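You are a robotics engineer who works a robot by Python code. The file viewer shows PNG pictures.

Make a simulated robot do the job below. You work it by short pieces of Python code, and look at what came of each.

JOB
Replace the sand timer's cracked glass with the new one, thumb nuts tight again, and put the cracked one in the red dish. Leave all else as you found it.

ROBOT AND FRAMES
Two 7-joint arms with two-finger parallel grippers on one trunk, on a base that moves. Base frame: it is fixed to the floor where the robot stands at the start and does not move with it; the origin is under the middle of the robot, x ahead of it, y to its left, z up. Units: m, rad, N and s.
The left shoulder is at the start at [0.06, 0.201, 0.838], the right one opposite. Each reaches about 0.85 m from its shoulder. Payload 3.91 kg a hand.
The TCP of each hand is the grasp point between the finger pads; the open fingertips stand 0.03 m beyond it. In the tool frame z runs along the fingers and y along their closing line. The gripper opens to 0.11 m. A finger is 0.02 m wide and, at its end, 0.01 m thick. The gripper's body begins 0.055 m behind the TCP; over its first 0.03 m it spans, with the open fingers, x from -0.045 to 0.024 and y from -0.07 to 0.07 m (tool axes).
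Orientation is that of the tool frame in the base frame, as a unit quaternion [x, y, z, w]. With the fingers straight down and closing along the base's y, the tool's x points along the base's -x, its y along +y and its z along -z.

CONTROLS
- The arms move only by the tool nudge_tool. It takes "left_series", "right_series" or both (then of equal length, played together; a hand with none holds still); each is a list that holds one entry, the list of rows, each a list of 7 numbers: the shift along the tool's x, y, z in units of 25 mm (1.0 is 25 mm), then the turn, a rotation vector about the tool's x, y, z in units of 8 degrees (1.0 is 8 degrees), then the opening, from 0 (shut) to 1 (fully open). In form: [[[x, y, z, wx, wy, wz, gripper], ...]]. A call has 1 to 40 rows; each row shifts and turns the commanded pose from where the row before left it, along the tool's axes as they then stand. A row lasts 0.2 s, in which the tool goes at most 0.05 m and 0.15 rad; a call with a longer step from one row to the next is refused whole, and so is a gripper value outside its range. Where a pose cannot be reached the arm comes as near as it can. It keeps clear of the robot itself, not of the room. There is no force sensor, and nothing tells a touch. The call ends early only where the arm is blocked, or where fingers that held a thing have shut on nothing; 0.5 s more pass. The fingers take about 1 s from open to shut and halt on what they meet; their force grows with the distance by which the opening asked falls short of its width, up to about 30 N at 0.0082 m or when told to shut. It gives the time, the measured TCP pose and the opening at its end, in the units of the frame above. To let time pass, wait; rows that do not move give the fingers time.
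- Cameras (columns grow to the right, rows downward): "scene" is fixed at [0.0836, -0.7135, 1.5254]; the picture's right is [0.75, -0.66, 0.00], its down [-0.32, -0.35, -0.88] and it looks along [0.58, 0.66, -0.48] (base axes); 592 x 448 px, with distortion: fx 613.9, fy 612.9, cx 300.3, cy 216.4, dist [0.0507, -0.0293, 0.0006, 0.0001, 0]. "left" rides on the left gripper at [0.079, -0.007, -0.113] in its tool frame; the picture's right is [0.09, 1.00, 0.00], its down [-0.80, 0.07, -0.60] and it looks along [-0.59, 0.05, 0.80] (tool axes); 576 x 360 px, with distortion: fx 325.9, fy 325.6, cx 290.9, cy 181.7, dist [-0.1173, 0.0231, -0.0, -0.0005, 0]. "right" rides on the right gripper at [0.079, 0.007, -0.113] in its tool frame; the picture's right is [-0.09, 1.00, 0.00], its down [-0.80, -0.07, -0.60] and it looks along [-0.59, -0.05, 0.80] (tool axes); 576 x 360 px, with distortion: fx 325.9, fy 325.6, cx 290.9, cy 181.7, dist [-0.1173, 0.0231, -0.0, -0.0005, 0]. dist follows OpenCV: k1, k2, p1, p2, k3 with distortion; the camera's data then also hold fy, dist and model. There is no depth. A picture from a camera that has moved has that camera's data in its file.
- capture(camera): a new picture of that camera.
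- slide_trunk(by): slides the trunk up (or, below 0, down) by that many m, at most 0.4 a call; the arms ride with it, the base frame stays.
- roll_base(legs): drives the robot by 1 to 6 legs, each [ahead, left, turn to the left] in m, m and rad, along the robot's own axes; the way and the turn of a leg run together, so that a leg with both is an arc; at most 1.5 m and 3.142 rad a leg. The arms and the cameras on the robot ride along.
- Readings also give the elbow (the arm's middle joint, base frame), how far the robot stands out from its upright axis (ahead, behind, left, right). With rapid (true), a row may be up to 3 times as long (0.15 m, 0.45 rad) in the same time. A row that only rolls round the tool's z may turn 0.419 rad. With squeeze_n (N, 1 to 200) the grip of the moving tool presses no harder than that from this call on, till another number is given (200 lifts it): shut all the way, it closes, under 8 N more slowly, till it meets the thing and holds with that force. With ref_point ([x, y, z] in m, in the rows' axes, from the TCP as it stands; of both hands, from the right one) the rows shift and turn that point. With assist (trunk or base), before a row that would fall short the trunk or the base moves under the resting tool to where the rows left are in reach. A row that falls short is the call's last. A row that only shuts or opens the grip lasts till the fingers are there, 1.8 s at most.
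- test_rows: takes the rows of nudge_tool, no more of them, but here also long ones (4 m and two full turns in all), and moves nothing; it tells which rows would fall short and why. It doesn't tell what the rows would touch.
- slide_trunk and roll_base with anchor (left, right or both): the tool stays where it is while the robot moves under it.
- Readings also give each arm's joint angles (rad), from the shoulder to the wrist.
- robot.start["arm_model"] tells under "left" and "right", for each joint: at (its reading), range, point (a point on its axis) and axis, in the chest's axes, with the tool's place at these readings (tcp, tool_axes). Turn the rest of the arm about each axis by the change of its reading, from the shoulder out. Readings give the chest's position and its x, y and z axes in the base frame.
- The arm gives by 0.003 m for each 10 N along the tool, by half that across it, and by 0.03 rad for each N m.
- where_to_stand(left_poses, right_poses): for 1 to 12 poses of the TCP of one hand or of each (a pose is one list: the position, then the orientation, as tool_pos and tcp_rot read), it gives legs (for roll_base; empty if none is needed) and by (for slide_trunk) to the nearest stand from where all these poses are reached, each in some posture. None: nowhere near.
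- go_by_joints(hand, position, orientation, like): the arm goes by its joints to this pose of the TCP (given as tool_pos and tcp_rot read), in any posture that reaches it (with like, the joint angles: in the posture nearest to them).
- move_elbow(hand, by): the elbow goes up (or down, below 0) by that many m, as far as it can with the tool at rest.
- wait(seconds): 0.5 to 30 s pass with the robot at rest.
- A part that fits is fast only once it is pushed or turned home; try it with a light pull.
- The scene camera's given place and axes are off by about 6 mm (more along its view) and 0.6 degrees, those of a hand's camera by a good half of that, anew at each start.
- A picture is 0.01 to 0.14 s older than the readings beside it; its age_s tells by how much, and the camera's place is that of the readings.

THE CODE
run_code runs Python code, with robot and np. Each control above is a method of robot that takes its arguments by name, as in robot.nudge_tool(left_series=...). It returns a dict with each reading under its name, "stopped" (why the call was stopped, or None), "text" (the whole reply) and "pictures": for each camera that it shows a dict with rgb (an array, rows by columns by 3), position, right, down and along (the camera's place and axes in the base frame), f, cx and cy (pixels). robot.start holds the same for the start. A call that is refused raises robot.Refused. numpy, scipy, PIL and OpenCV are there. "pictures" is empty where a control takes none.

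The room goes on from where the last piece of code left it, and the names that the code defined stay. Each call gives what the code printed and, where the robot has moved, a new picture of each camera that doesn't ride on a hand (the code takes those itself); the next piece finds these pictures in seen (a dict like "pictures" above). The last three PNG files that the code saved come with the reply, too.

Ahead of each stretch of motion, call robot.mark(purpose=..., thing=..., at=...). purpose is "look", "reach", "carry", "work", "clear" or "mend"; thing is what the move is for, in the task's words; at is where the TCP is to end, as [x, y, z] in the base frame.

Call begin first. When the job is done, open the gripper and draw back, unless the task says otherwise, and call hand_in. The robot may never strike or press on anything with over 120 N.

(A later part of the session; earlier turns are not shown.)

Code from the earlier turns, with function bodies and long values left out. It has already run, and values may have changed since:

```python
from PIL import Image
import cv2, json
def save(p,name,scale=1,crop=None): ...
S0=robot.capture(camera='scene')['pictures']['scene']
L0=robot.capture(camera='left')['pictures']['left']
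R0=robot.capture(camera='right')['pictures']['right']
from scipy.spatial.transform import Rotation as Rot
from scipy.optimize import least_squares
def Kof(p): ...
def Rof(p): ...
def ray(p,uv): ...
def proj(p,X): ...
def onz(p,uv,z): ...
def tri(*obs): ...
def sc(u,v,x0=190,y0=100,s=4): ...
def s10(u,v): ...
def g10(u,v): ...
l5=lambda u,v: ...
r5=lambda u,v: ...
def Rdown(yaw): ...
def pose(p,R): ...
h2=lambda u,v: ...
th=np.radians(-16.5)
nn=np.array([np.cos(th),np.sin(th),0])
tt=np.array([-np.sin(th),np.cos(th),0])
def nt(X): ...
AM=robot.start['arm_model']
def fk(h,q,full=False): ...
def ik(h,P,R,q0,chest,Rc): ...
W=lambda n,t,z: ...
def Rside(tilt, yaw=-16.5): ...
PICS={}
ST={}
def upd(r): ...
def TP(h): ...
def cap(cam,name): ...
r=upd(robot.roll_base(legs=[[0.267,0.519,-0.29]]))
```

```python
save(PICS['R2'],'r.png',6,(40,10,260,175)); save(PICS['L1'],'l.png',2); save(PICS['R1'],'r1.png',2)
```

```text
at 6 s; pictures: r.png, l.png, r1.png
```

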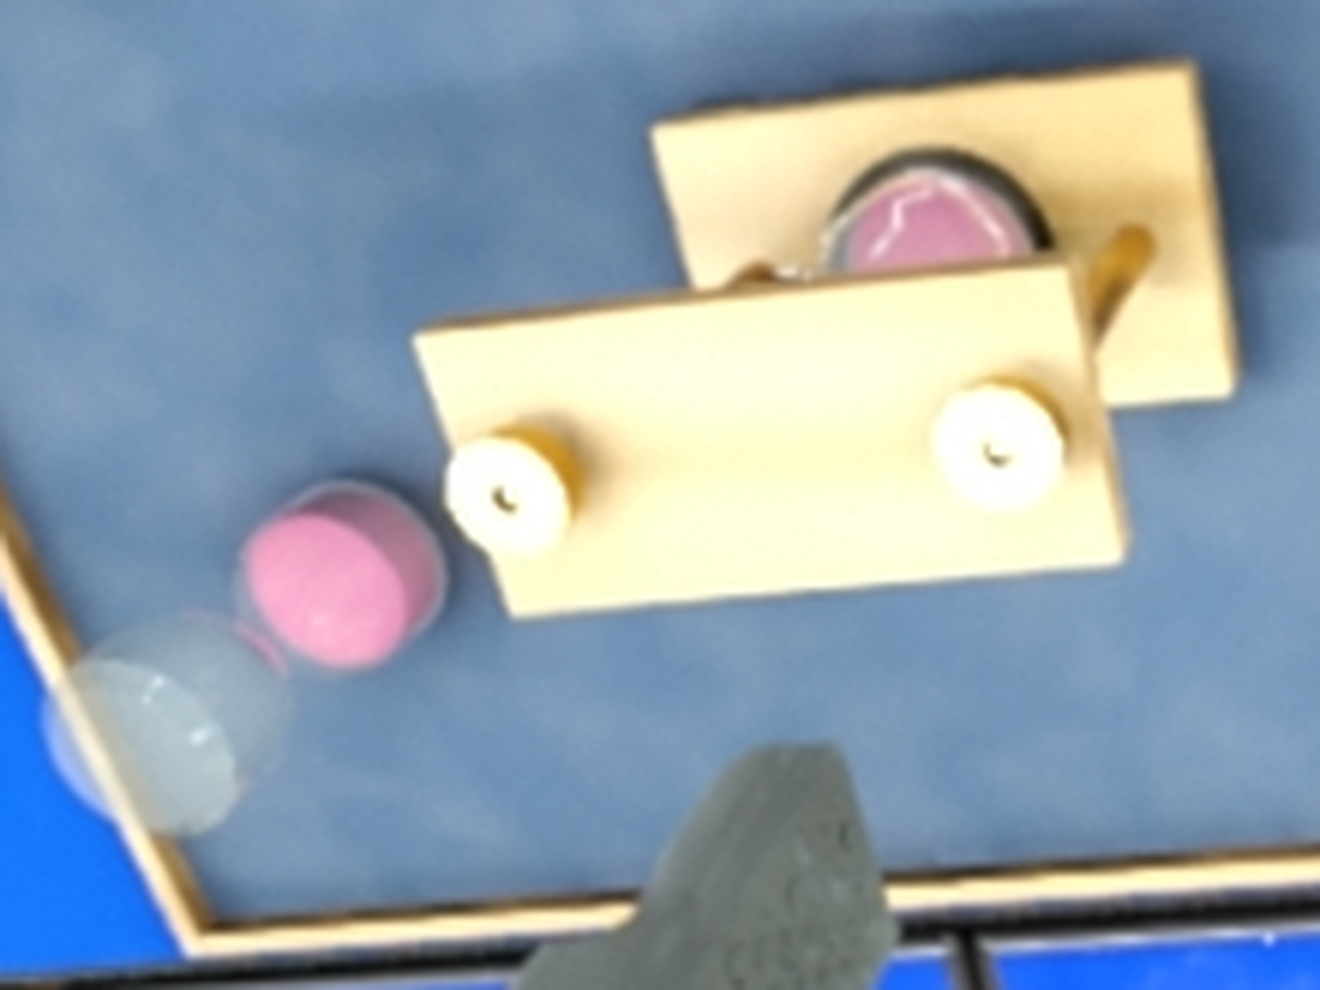

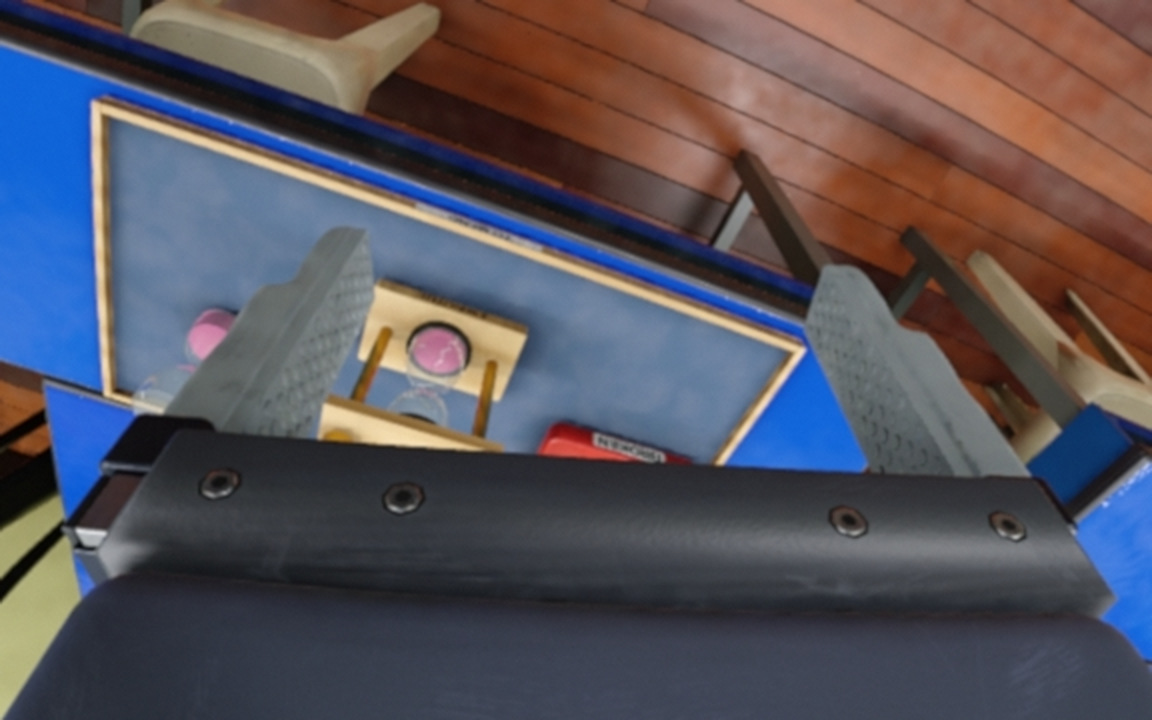

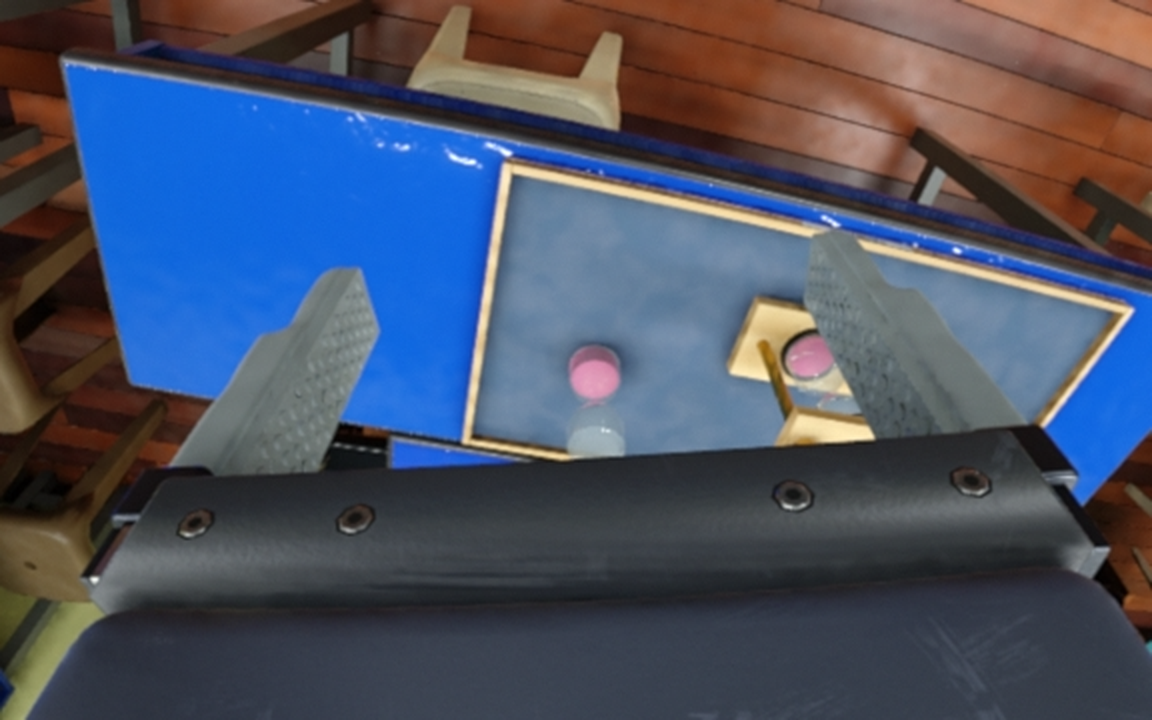

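```python
save(PICS['L1'],'l.png',8,(150,130,280,235)); save(PICS['R1'],'r1.png',7,(275,135,445,235)); save(PICS['L2'],'l2.png',6,(0,0,220,160))
```

```text
at 6 s; pictures: l.png, r1.png, l2.png
```

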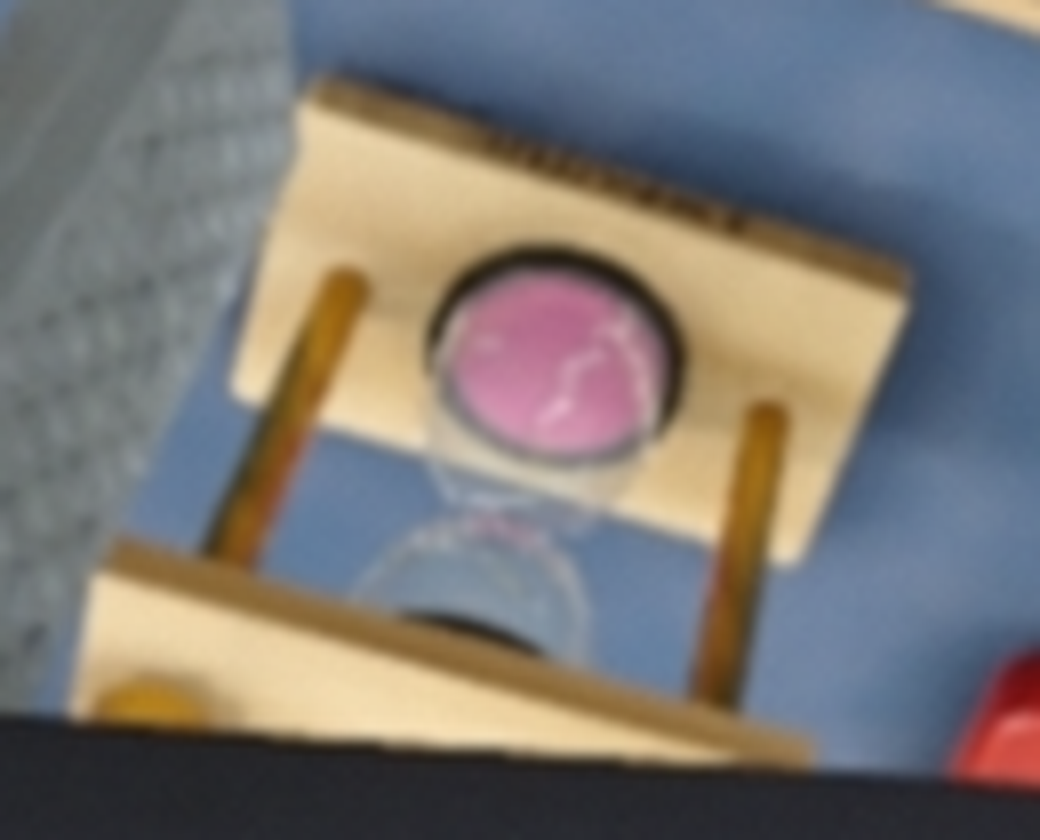

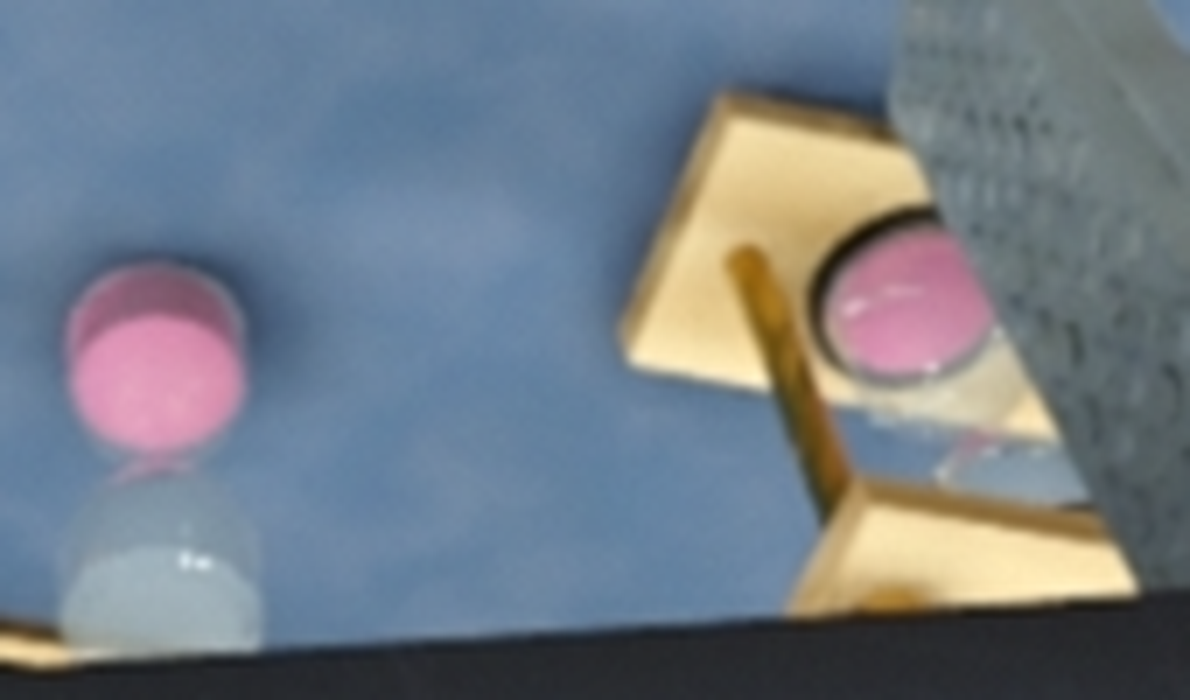

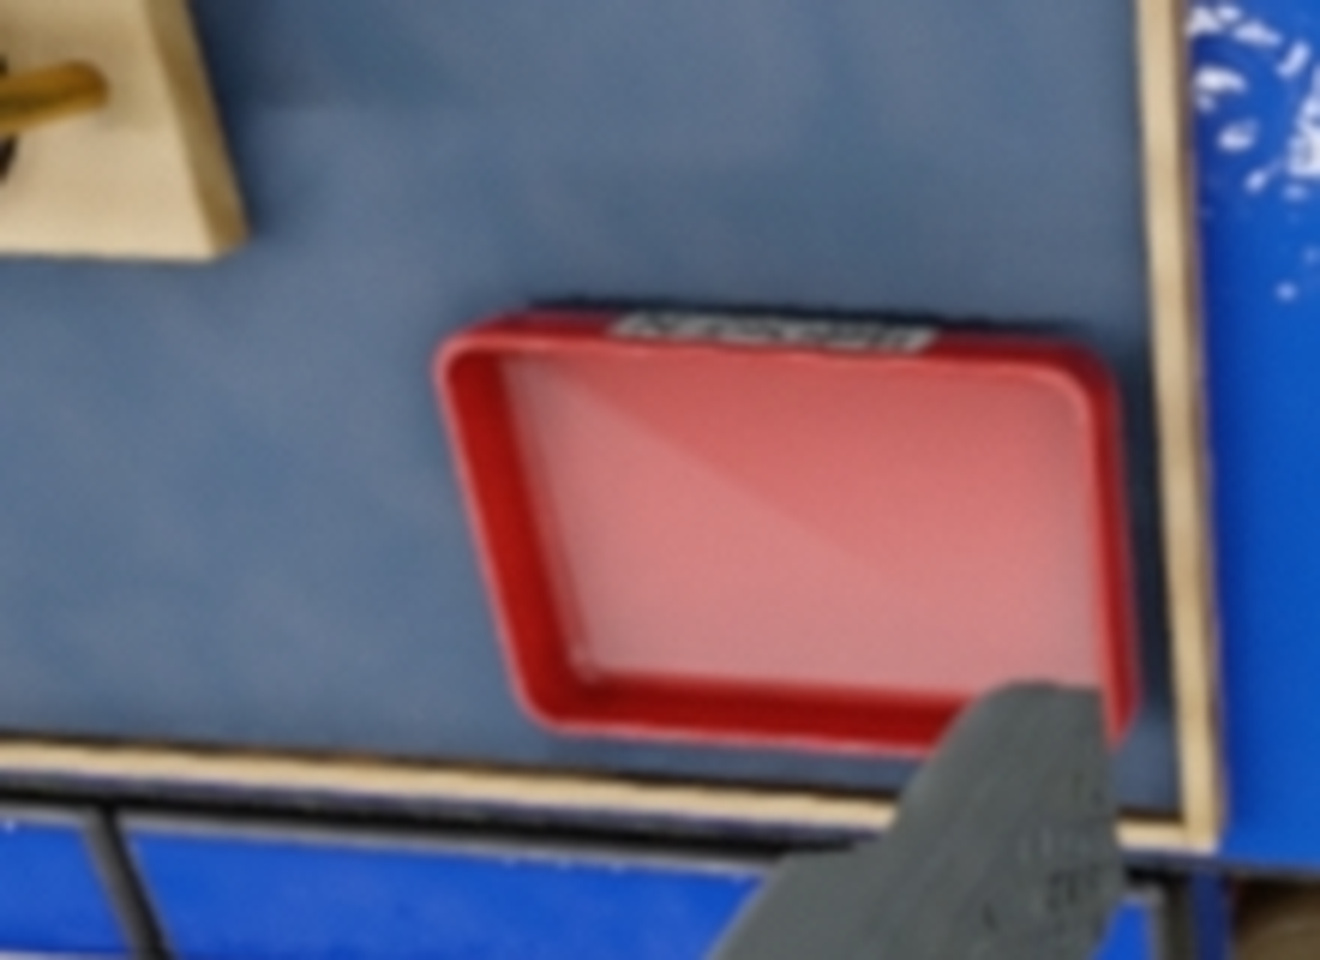

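```python
OBS=[]
def add(name,box,d,sig=0.5):
    x0,y0,s=box
    for k,uv in d.items(): OBS.append((name,k,np.array(sc(uv[0],uv[1],x0,y0,s)),sig))
add('S0',(215,185,10),dict(b_nr=(338,1134),b_fr=(708,1030),b_nl=(111,797),m_nr=(340,1190),m_fr=(706,1088),p_nr=(361,503),p_fr=(648,436),p_fl=(412,158),p_nl=(141,213),q_nr=(362,548),q_fr=(649,483),nutA=(474,368),nutB=(295,154)))
add('S0',(295,255,10),dict(gtop=(336,201),sand=(323,624)))
add('R2',(40,10,6),dict(b_nr=(650,128),b_nl=(1190,64),b_fl=(1232,395),p_nr=(413,337),p_nl=(1066,264),p_fl=(1125,561),p_fr=(513,617),nutA=(507,495),nutB=(997,449),sand=(324,591),gtop=(140,747),t_fr=(199,942)))
add('L1',(150,130,8),dict(b_nr=(302,103),b_nl=(905,300),b_fl=(797,568),b_fr=(230,392),m_nr=(322,76),m_nl=(912,268),p_nr=(95,571),q_nr=(117,538)))
add('R1',(275,135,7),dict(b_nr=(731,113),b_fr=(630,361),m_nr=(723,92),p_nr=(872,501),q_nr=(857,477),sand=(158,383)))
add('L2',(0,0,6),dict(b_fl=(212,259),m_fl=(248,239),t_fl=(1203,836)))
add('L0',(130,130,5),dict(b_nr=(146,390))); add('R0',(370,130,5),dict(b_nr=(171,414),m_nr=(162,381)))
add('S0',(190,100,4),dict(t_nr=(274,1181),t_fr=(905,972),t_fl=(360,401)),0.8)
add('R0',(0,0,2),dict(t_nr=(481,258)),0.8)
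add('R1',(0,0,2),dict(t_nr=(507,167),t_fr=(467,441),t_nl=(1129,310)),0.8)
add('L1',(0,0,2),dict(t_nr=(96,105),t_fr=(108,396),t_nl=(801,349)),0.8)
add('R2',(0,0,2),dict(t_fl=(779,295)),0.8)
add('S0',(0,0,1),dict(t_nl=(166,223)),1.0)
PRI={}  # name:(value,sigma)
for c,sp,sr in (('scene',.007,.011),('left',.0035,.006),('right',.0035,.006)):
    for i in range(3): PRI[f'{c}p{i}']=(0,sp); PRI[f'{c}r{i}']=(0,sr)
for k,v in dict(cx=.75,cy=.17,yaw=th,zm=.76,zb=.78,bw=.04,bl=.07,pw=.03,pl=.066,zp=.92,zq=.91,ps=.05,zn=.94,gx=.75,gy=-.05,gz=.89,sz=.8,tx=.77,ty=.15,tyaw=th,tw=.15,tl=.32,tz=.77).items(): PRI[k]=(v,1)
def corr(p,V,name=None):
    c=p['cam']; dp=np.array([V[f'{c}p{i}'] for i in range(3)]); dr=np.array([V[f'{c}r{i}'] for i in range(3)])
    if name and f'{name}p0' in V:
        dp=dp+np.array([V[f'{name}p{i}'] for i in range(3)]); dr=dr+np.array([V[f'{name}r{i}'] for i in range(3)])
    R0_=Rof(p).T; R=R0_@Rot.from_rotvec(dr).as_matrix()
    q=dict(p); q['position']=p['position']+R0_@dp; q['right'],q['down'],q['along']=R.T; return q
def TL(V,a,b,z,pre=''):
    y=V[pre+'yaw']; return np.array([V[pre+'cx']+a*np.cos(y)-b*np.sin(y),V[pre+'cy']+a*np.sin(y)+b*np.cos(y),z])
def point(V,k):
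    pre=''
    if ':' in k: pre,k=k.split(':')
    if k[1]=='_':
        sa=-1 if k[2]=='n' else 1; sb=-1 if k[3]=='r' else 1
        if k[0]=='t':
            y=V['tyaw'];a=sa*V['tw'];b=sb*V['tl']; return np.array([V['tx']+a*np.cos(y)-b*np.sin(y),V['ty']+a*np.sin(y)+b*np.cos(y),V['tz']])
        if k[0] in 'bm': return TL(V,sa*V['bw'],sb*V['bl'],V['z'+k[0]],pre)
        return TL(V,sa*V['pw'],sb*V['pl'],V['z'+k[0]],pre)
    if k=='nutA': return TL(V,0,-V['ps'],V['zn'],pre)
    if k=='nutB': return TL(V,0,V['ps'],V['zn'],pre)
    if k=='gtop': return np.array([V['gx'],V['gy'],V['gz']])
    if k=='sand': return np.array([V['gx'],V['gy'],V['sz']])
    return np.array([V[k+'X'],V[k+'Y'],V[k+'Z']])
V={}
def solve(verbose=True):
    global V
    for n in set(o[0] for o in OBS):
        if PICS[n]['cam']!='scene':
            for i in range(3): PRI.setdefault(f'{n}p{i}',(0,.0004)); PRI.setdefault(f'{n}r{i}',(0,.0015))
    ks=list(PRI); m=np.array([PRI[k][0] for k in ks]); s=np.array([PRI[k][1] for k in ks])
    names=sorted(set(o[0] for o in OBS)); G={n:[o for o in OBS if o[0]==n] for n in names}
    def f(x):
        U=dict(zip(ks,x)); out=[]
        for n in names:
            q=corr(PICS[n],U,n); X=np.array([point(U,o[1]) for o in G[n]])
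            out.append(((proj(q,X)-np.array([o[2] for o in G[n]]))/np.array([[o[3]] for o in G[n]])).ravel())
        return np.concatenate(out+[(x-m)/s])
    r=least_squares(f,np.array([V.get(k,PRI[k][0]) for k in ks]),x_scale=np.minimum(s,.01),loss='soft_l1',f_scale=2)
    V=dict(zip(ks,r.x)); sd=dict(zip(ks,np.sqrt(np.diag(np.linalg.inv(r.jac.T@r.jac)))))
    i=0
    for n in names:
        e=r.fun[i:i+2*len(G[n])].reshape(-1,2); i+=2*len(G[n])
        if verbose: print(n,'rms',np.sqrt((e**2).mean()).round(2),[(o[1],x.round(1)) for o,x in zip(G[n],e) if np.abs(x).max()>2])
    print('  '.join(f'{k}={V[k]:.4f}±{sd[k]:.4f}' for k in ks if k[:-2] not in PICS))
solve()
```

```text
L0 rms 1.65 [('b_nr', array([-2.3, -0.5]))]
L1 rms 0.57 []
L2 rms 0.7 []
R0 rms 0.77 []
R1 rms 0.52 []
R2 rms 0.6 []
S0 rms 0.63 []
scenep0=0.0006±0.0042  scener0=-0.0094±0.0031  scenep1=0.0027±0.0042  scener1=0.0075±0.0033  scenep2=0.0006±0.0040  scener2=-0.0040±0.0027  leftp0=-0.0025±0.0028  leftr0=0.0022±0.0036  leftp1=-0.0008±0.0027  leftr1=-0.0034±0.0033  leftp2=0.0000±0.0025  leftr2=0.0048±0.0026  rightp0=0.0027±0.0026  rightr0=0.0063±0.0026  rightp1=-0.0001±0.0025  rightr1=-0.0006±0.0021  rightp2=-0.0016±0.0025  rightr2=-0.0044±0.0023  cx=0.7421±0.0023  cy=0.1561±0.0024  yaw=-0.2966±0.0031  zm=0.7631±0.0029  zb=0.7770±0.0028  bw=0.0414±0.0003  bl=0.0690±0.0003  pw=0.0300±0.0003  pl=0.0661±0.0003  zp=0.9209±0.0026  zq=0.9111±0.0027  ps=0.0497±0.0004  zn=0.9352±0.0027  gx=0.7501±0.0023  gy=-0.0554±0.0023  gz=0.8834±0.0028  sz=0.7874±0.0030  tx=0.7799±0.0024  ty=0.1449±0.0024  tyaw=-0.2961±0.0025  tw=0.1561±0.0006  tl=0.3149±0.0008  tz=0.7683±0.0029
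at 6 s; pictures: none, as the robot has not moved
```

```python
from scipy.spatial.transform import Slerp
from scipy.interpolate import PchipInterpolator
def C(n): return corr(PICS[n],V,n)
def loc(X,pre=''):
    y=V[pre+'yaw']; d=np.array(X)[:2]-[V[pre+'cx'],V[pre+'cy']]; return np.array([d[0]*np.cos(y)+d[1]*np.sin(y),-d[0]*np.sin(y)+d[1]*np.cos(y),X[2]])
print('dish',[loc(onz(C('R2'),h2(*uv),V['zm']+.025)) for uv in [(567,166),(783,150),(769,277),(580,288)]])
CMD={h:TP(h) for h in('left','right')}; GR={'left':1.0,'right':1.0}
def ease(n):
    if n<=2: return np.arange(1,n+1)/n
    k=min(3,n//2); w=np.ones(n)
    for i in range(k-1): w[i]=w[-1-i]=(i+1)/k
    return np.cumsum(w)/w.sum()
def plan(h,pts,R=None,g=None,n=None,v=0.035,start=None,gwin=(0,1),rwin=(0,1)):
    p0,R0_,g0=start if start else (*CMD[h],GR[h])
    pts=np.vstack([p0,np.atleast_2d(pts)]); R=R0_ if R is None else R; g=g0 if g is None else g
    d=np.r_[0,np.cumsum(np.linalg.norm(np.diff(pts,axis=0),axis=1)+1e-9)]
    rv=(R0_.inv()*R).as_rotvec()
    if n is None: n=int(np.ceil(max(d[-1]/v,np.linalg.norm(rv)/0.14/(rwin[1]-rwin[0]))))+2
    f=PchipInterpolator(d/d[-1],pts); cl=lambda s,w: float(np.clip((s-w[0])/(w[1]-w[0]),0,1))
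    return [(f(s),R0_*Rot.from_rotvec(rv*cl(s,rwin)),g0+(g-g0)*cl(s,gwin)) for s in ease(n)]
def rows(h,seq):
    p,R=CMD[h]; out=[]
    for q,Q,g in seq:
        out.append([float(round(x,6)) for x in np.r_[R.inv().apply(q-p)/.025,np.degrees((R.inv()*Q).as_rotvec())/8,np.clip(g,0,1)]]); p,R=q,Q
    return out
def err(h):
    p,R=TP(h); return f"{h}: loc {loc(p)} w {ST[h+'_grip_width']} dpos(mm) {((p-CMD[h][0])*1000).round(1)} drot(mrad) {((R*CMD[h][1].inv()).as_rotvec()*1000).round(1)} q {ST[h+'_joint angles']}"
LOG=[]
def go(left=None,right=None,test=False,quiet=False,**kw):
    S={h:list(s) for h,s in(('left',left),('right',right)) if s}
    n=max(len(s) for s in S.values())
    for h in S: S[h]+= [S[h][-1]]*(n-len(S[h]))
    a={h+'_series':[rows(h,s)] for h,s in S.items()}
    if test: r=robot.test_rows(**a); print(r['text']); return r
    r=upd(robot.nudge_tool(**a,**kw))
    for h,s in S.items(): CMD[h]=(np.array(s[-1][0]),s[-1][1]); GR[h]=s[-1][2]
    LOG.append((dict(CMD),{h:TP(h) for h in CMD},r['text']))
    if r['stopped']: print('STOPPED',r['text']); raise RuntimeError('stopped')
    if not quiet:
        for h in S: print('t',r['t'],err(h))
    return r
yd=np.degrees(V['yaw'])
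RL=Rdown(yd-90)*Rot.from_euler('y',-45,degrees=True); print(RL.as_matrix())
tipL=TL(V,0,0.048,V['zm']+0.0095); holdL=tipL-RL.apply([0,0,.03]); preL=holdL+TL(V,0,.045,.04)-TL(V,0,0,0)
seqL=plan('left',preL,RL,1.0,n=24)
nutA=point(V,'nutA')
seqR=plan('right',nutA+[0,0,.055],Rdown(-160),0.4,n=24)
go(seqL,seqR,test=True)
```

```text
dish [array([0.0549, 0.1294, 0.7881]), array([0.0521, 0.3001, 0.7881]), array([0.1658, 0.2984, 0.7881]), array([0.1661, 0.1314, 0.7881])]
[[ 0.2067  0.9563 -0.2067]
 [ 0.6762 -0.2923 -0.6762]
 [-0.7071  0.     -0.7071]]
every row is in reach
at 6 s; pictures: scene
```

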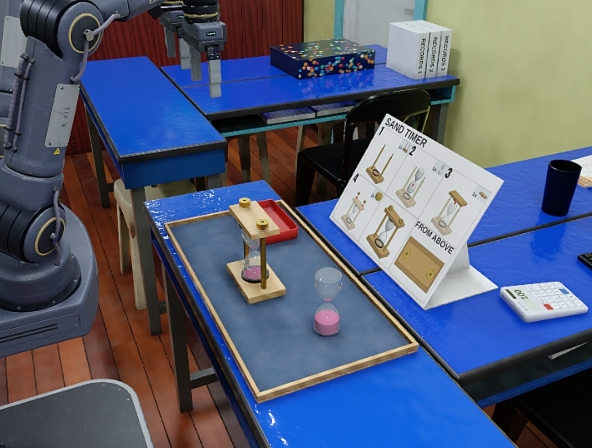

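```python
fl=lambda p:[float(x) for x in p]
robot.mark(purpose='reach',thing='thumb nut',at=fl(nutA+[0,0,.055]))
sL=plan('left',seqL[13][0],seqL[13][1],1.0,n=11); sR=plan('right',TL(V,0,-0.005,1.045),Rdown(-85),0.7,n=11)
go(sL,sR)
cap('right','R3'); cap('left','L3')
go(plan('left',preL,RL,1.0,n=12),plan('right',nutA+[0,0,.055],Rdown(-160),0.42,n=12))
cap('right','R4'); cap('left','L4')
save(PICS['R3'],'r3.png',3,(80,0,500,240)); save(PICS['R4'],'r4.png',2.4,(0,0,576,240)); save(PICS['L4'],'l4.png',3,(80,0,500,240))
```

```text
t 9.6 left: loc [-0.006   0.2543  0.9652] w 0.1098 dpos(mm) [-0.4  0.5  1.4] drot(mrad) [-0.2 -5.8  2.4] q [-0.033, 0.459, 0.264, 1.784, -0.058, 0.728, -0.632]
t 9.6 right: loc [-0.0003 -0.0042  1.0463] w 0.078 dpos(mm) [-0.   0.8  1.3] drot(mrad) [-1.5  1.4  1.8] q [-0.562, 0.414, -0.489, 1.473, -0.164, 1.34, 1.346]
t 12.5 left: loc [-0.0003  0.114   0.835 ] w 0.1098 dpos(mm) [-0.4 -0.1  1.2] drot(mrad) [ 1.1 -6.5 -0.3] q [0.126, 1.049, 0.576, 1.656, -0.148, 0.449, -1.286]
t 12.5 right: loc [-0.001  -0.0498  0.9904] w 0.0459 dpos(mm) [-1.   0.2  0.2] drot(mrad) [ 0.3 -2.   0.6] q [-0.623, 0.485, -0.778, 1.585, -0.016, 1.162, 2.426]
at 13 s; pictures: scene, r3.png, r4.png, l4.png
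```

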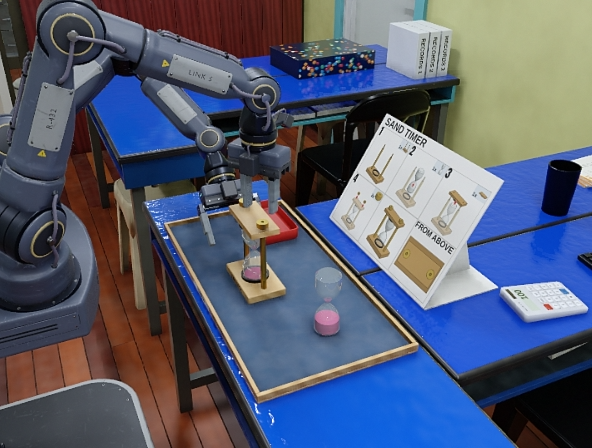

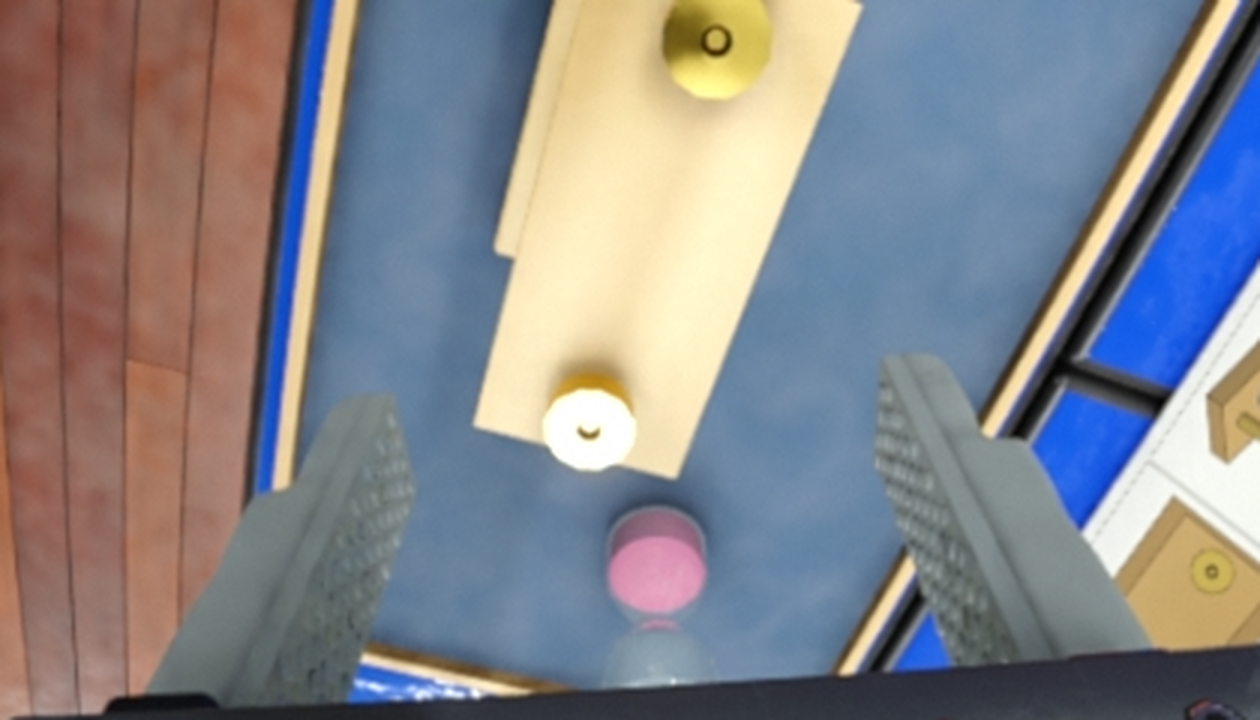

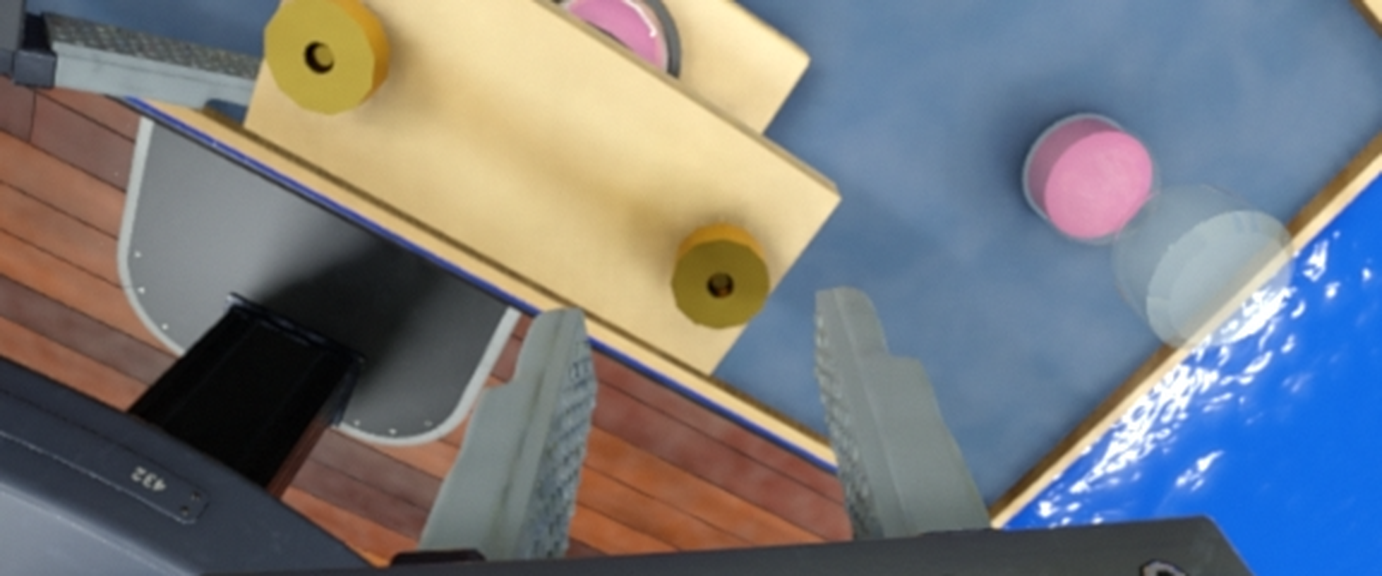

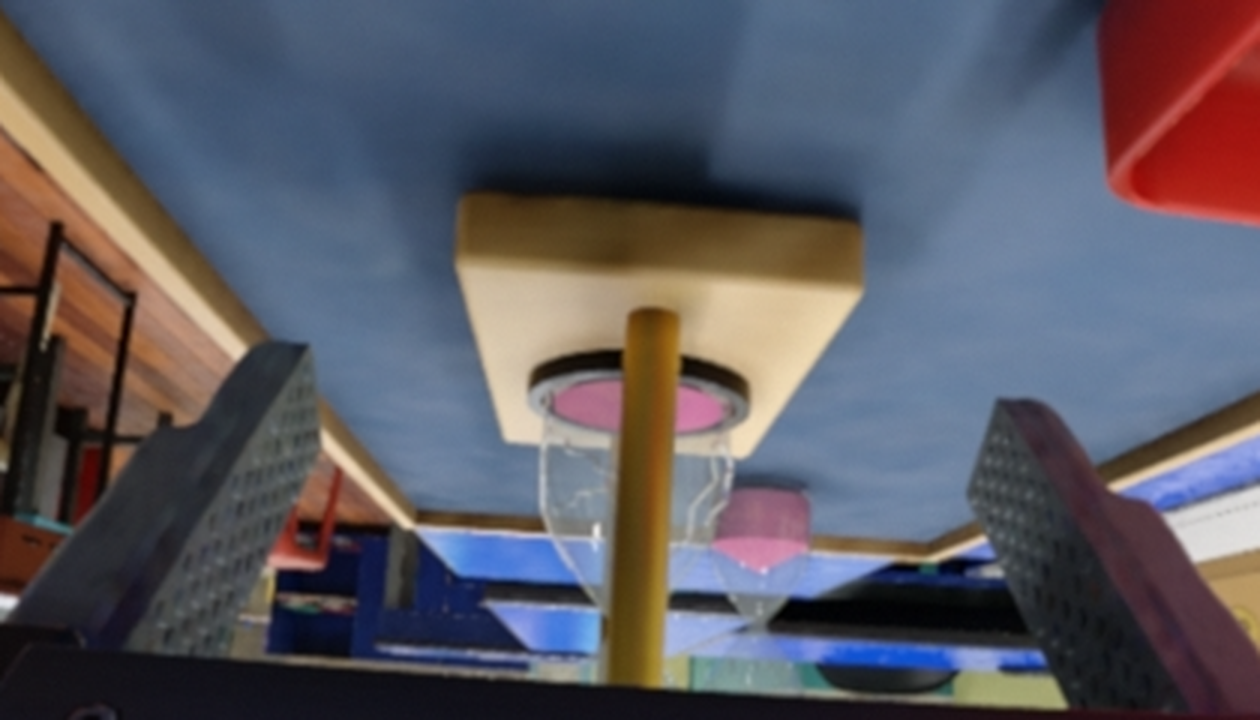

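```python
add('R3',(80,0,3),dict(p_nr=(473,426),p_fr=(677,478),p_fl=(862,5),b_nr=(494,251),nutA=(589.5,428.5),nutB=(717,41),sand=(657,574)))
add('R4',(0,0,2.4),dict(p_nl=(243,125),p_fr=(841,199),p_nr=(711,375),q_fr=(837,185),b_fr=(810,61),nutA=(720,285),nutB=(319,56),sand=(1098,184),gtop=(1220,279)))
add('L4',(80,0,3),dict(b_nl=(455,265),b_fl=(865,289),m_nl=(461,193),m_fl=(861,221),b_nr=(503,441),b_fr=(748,458)))
solve()
def circ(c,r,n=60,ph=0): 
    a=np.linspace(0,2*np.pi,n+1)+ph; return np.array(c)+np.c_[r*np.cos(a),r*np.sin(a),0*a]
def show(name,fn,box,s,curves=(),pts=(),gamma=1):
    p=C(name); a=np.asarray(p['rgb']).astype(float); a=(255*(a/255)**gamma).astype(np.uint8)
    im=Image.fromarray(a).crop(box); im=np.array(im.resize((int(im.width*s),int(im.height*s)),Image.BICUBIC))
    tf=lambda X:((proj(p,X)-box[:2]+.5)*s-.5)
    for c in curves: cv2.polylines(im,[np.round(tf(c)*16).astype(np.int32)],False,(0,255,0),1,cv2.LINE_AA,4)
    for X in pts: cv2.drawMarker(im,tuple(int(round(x)) for x in tf(X)[0]),(255,0,0),cv2.MARKER_CROSS,9,1)
    Image.fromarray(im).save(fn)
def rect(k,pre=''): return np.array([point(V,pre+k+'_'+c) for c in('nr','fr','fl','nl','nr')])
def fingers(name):
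    p=PICS[name]; i=0 if p['cam']=='left' else 1; P,R=p['LR'[i]]; w=p['w'][i]
    return [P+R.apply([[.01,s*w/2,-.03],[.01,s*w/2,.03],[-.01,s*w/2,.03],[-.01,s*w/2,-.03]]) for s in(-1,1)]
show('R4','r4.png',(90,0,380,200),5,[rect('p'),rect('b'),circ(point(V,'nutA'),.012),circ(point(V,'nutB'),.012)]+fingers('R4'))
show('L4','l4.png',(140,40,450,220),4.5,[rect('m'),rect('b')]+fingers('L4'))
```

```text
L0 rms 1.9 [('b_nr', array([-2.6, -0.5]))]
L1 rms 0.56 []
L2 rms 0.66 []
L4 rms 1.08 [('b_nl', array([-0.3, -2.4]))]
R0 rms 0.82 []
R1 rms 0.62 []
R2 rms 0.84 []
R3 rms 0.52 []
R4 rms 0.72 []
S0 rms 0.65 []
scenep0=0.0024±0.0038  scener0=-0.0100±0.0030  scenep1=0.0046±0.0040  scener1=0.0075±0.0031  scenep2=-0.0026±0.0036  scener2=-0.0040±0.0026  leftp0=-0.0048±0.0009  leftr0=0.0038±0.0025  leftp1=-0.0012±0.0019  leftr1=-0.0043±0.0026  leftp2=0.0013±0.0011  leftr2=0.0061±0.0021  rightp0=-0.0015±0.0006  rightr0=0.0082±0.0019  rightp1=-0.0000±0.0011  rightr1=0.0015±0.0016  rightp2=-0.0015±0.0014  rightr2=-0.0042±0.0019  cx=0.7414±0.0004  cy=0.1530±0.0004  yaw=-0.2973±0.0022  zm=0.7609±0.0016  zb=0.7760±0.0016  bw=0.0412±0.0002  bl=0.0691±0.0002  pw=0.0298±0.0002  pl=0.0659±0.0002  zp=0.9196±0.0016  zq=0.9097±0.0017  ps=0.0497±0.0002  zn=0.9339±0.0017  gx=0.7505±0.0006  gy=-0.0582±0.0007  gz=0.8808±0.0017  sz=0.7846±0.0018  tx=0.7794±0.0007  ty=0.1420±0.0006  tyaw=-0.2954±0.0022  tw=0.1563±0.0005  tl=0.3153±0.0007  tz=0.7666±0.0018
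at 13 s; pictures: r4.png, l4.png
```

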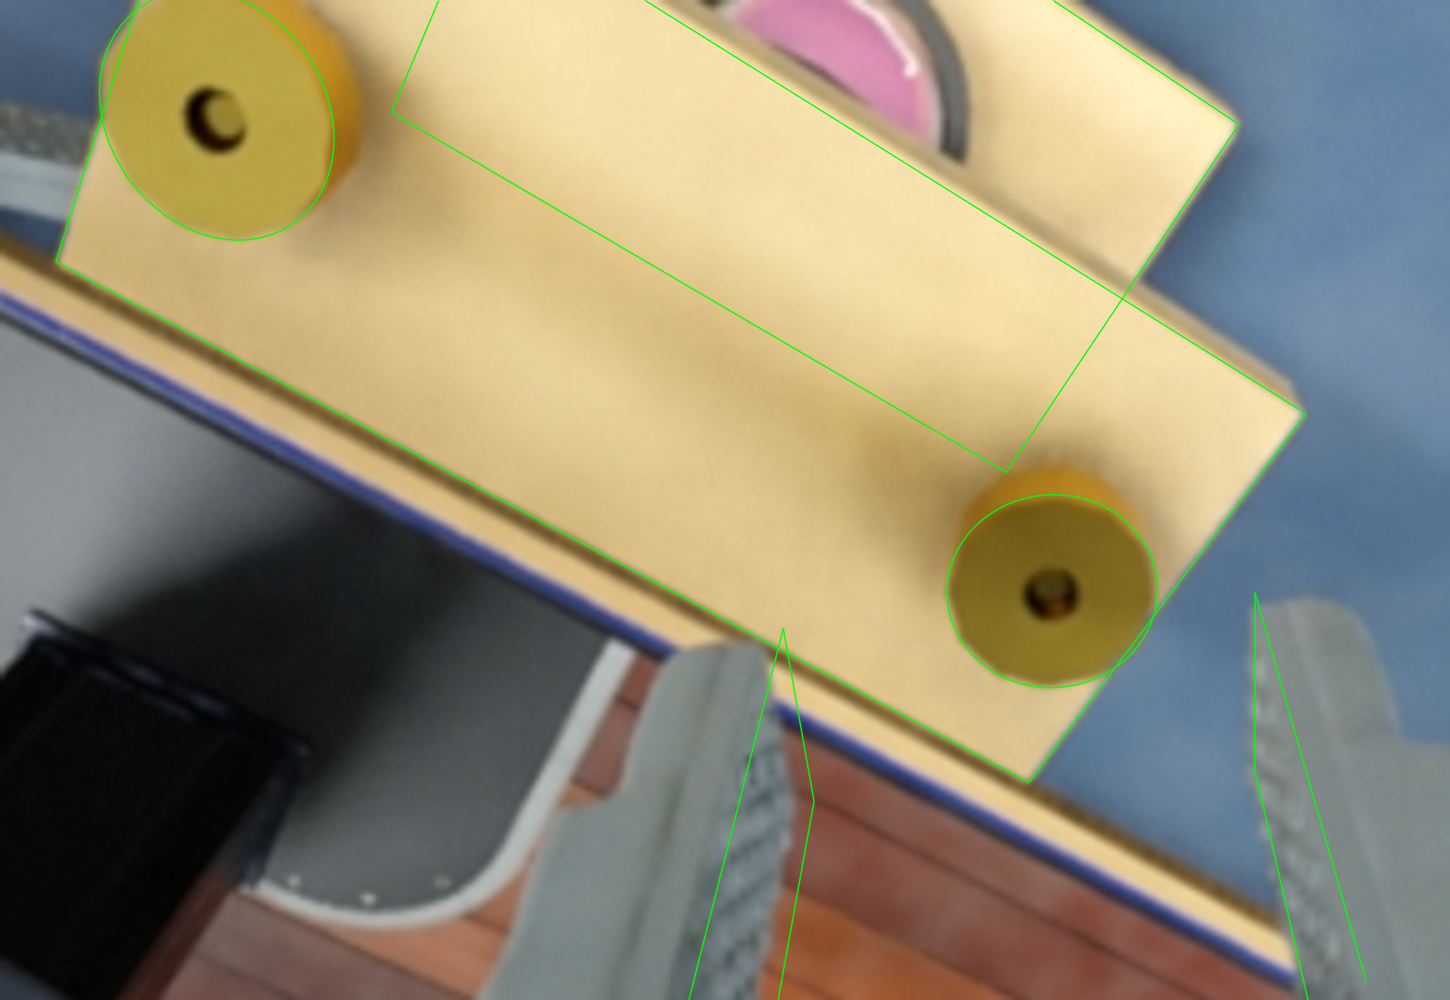

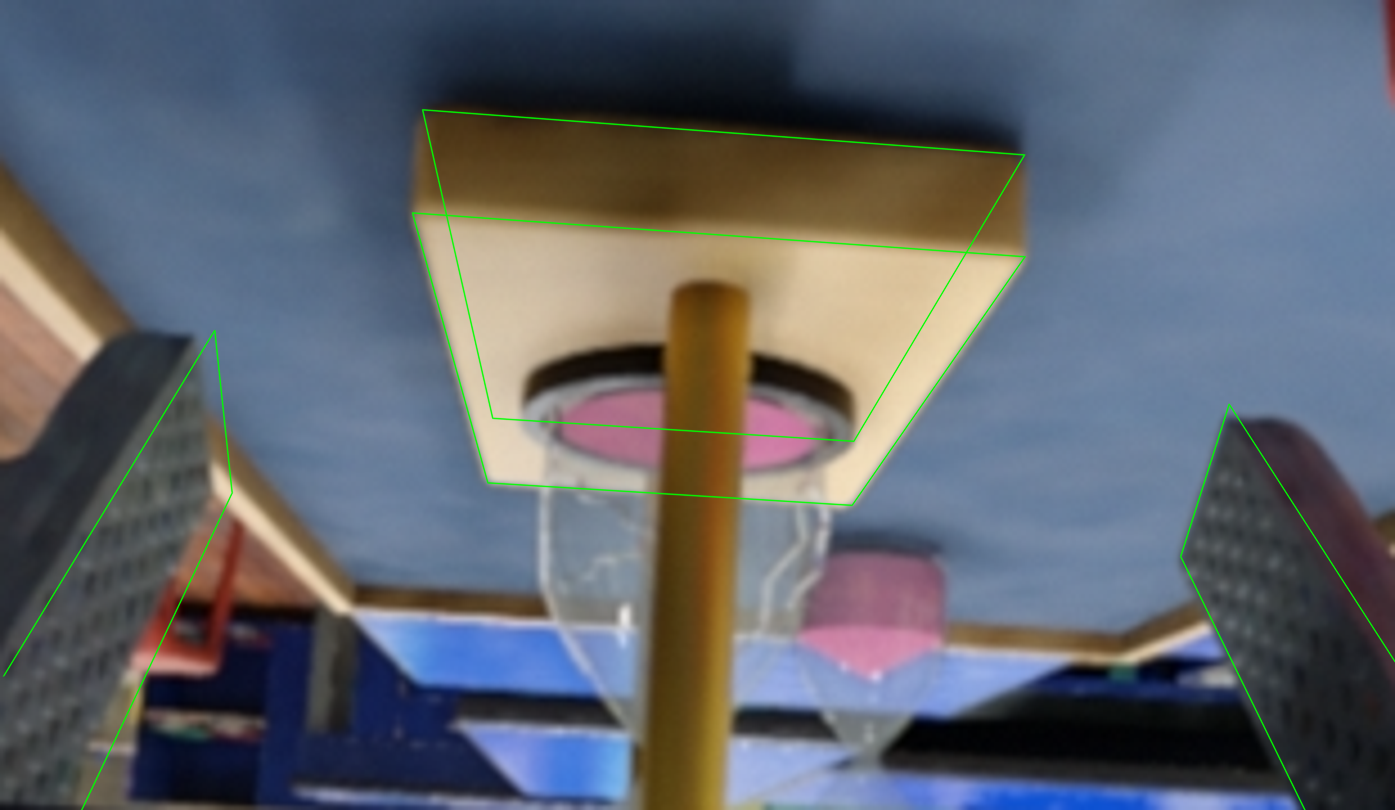

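```python
_point=point
def point(V,k):
    if k.startswith('F|'):
        _,n,sx,sy=k.split('|'); p=PICS[n]; i=0 if p['cam']=='left' else 1; P,R=p['LR'[i]]
        return P+R.apply([int(sx)*V['fx'],int(sy)*(p['w'][i]/2+V['fy']),V['fz']])
    return _point(V,k)
PRI['fx']=(.0095,.001);PRI['fy']=(.0005,.001);PRI['fz']=(.0295,.0007)
for n,box,q in (('R4',(90,0,5),[(762,645),(795,805),(1251,603),(1247,765)]),('L4',(140,40,4.5),[(193,336),(213,488),(1229,415),(1179,555)])):
    PICS[n+'f']=PICS[n]
    for i in range(3): PRI[f'{n}fp{i}']=(0,.00005); PRI[f'{n}fr{i}']=(0,.0006)
    add(n+'f',box,{f'F|{n}|{sx}|{sy}':uv for (sx,sy),uv in zip([(1,-1),(-1,-1),(1,1),(-1,1)],q)},0.7)
solve()
```

```text
L0 rms 2.08 [('b_nr', array([-2.9, -0.5]))]
L1 rms 0.55 []
L2 rms 0.63 []
L4 rms 1.12 [('b_nl', array([-0.6, -2.3]))]
L4f rms 0.52 []
R0 rms 0.86 []
R1 rms 0.59 []
R2 rms 0.9 [('b_nl', array([-2.,  2.]))]
R3 rms 0.53 []
R4 rms 0.74 []
R4f rms 0.86 []
S0 rms 0.66 []
scenep0=0.0016±0.0038  scener0=-0.0094±0.0030  scenep1=0.0054±0.0039  scener1=0.0086±0.0031  scenep2=-0.0023±0.0034  scener2=-0.0032±0.0026  leftp0=-0.0032±0.0004  leftr0=0.0019±0.0020  leftp1=-0.0017±0.0006  leftr1=-0.0067±0.0021  leftp2=0.0017±0.0008  leftr2=0.0057±0.0017  rightp0=-0.0001±0.0003  rightr0=0.0074±0.0017  rightp1=-0.0002±0.0005  rightr1=-0.0008±0.0015  rightp2=-0.0020±0.0010  rightr2=-0.0026±0.0017  cx=0.7421±0.0003  cy=0.1528±0.0004  yaw=-0.2998±0.0019  zm=0.7608±0.0007  zb=0.7760±0.0007  bw=0.0411±0.0002  bl=0.0691±0.0002  pw=0.0299±0.0001  pl=0.0660±0.0002  zp=0.9194±0.0008  zq=0.9097±0.0009  ps=0.0499±0.0002  zn=0.9335±0.0008  gx=0.7506±0.0006  gy=-0.0585±0.0007  gz=0.8808±0.0010  sz=0.7846±0.0011  tx=0.7801±0.0007  ty=0.1417±0.0006  tyaw=-0.2972±0.0020  tw=0.1564±0.0005  tl=0.3155±0.0006  tz=0.7666±0.0011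  fx=0.0093±0.0002  fy=0.0008±0.0002  fz=0.0294±0.0006
at 13 s; pictures: none, as the robot has not moved
```

```python
yd=np.degrees(V['yaw'])
RL=Rdown(yd-90)*Rot.from_euler('y',-45,degrees=True)
def off(h):
    p,R=TP(h); return p-CMD[h][0], R*CMD[h][1].inv()
tipL=TL(V,0,0.047,V['zm']+0.0095); holdL=tipL-RL.apply([0,0,.03])
dp,dR=off('left'); holdLc=holdL-dp; RLc=dR.inv()*RL
robot.mark(purpose='reach',thing="sand timer's base",at=fl(holdL))
s=plan('left',holdLc,RLc,0.92,n=6)
go(left=s+[(holdLc,RLc,0.92),(holdLc,RLc,0.0)])
cap('left','L5'); cap('right','R5')
show('R5','r4.png',(90,0,380,200),4,[rect('p'),rect('b'),circ(point(V,'nutA'),.012),circ(point(V,'nutB'),.012)])
show('L5','l4.png',(100,40,490,240),3.5,[rect('m'),rect('b')])
```

```text
t 15.7 left: loc [-0.0007  0.0667  0.7902] w 0.0838 dpos(mm) [-1.5 -1.3 -0.2] drot(mrad) [ 1.8 -3.1 -0. ] q [0.021, 1.208, 0.531, 1.552, -0.168, 0.372, -1.264]
at 16 s; pictures: scene, r4.png, l4.png
```

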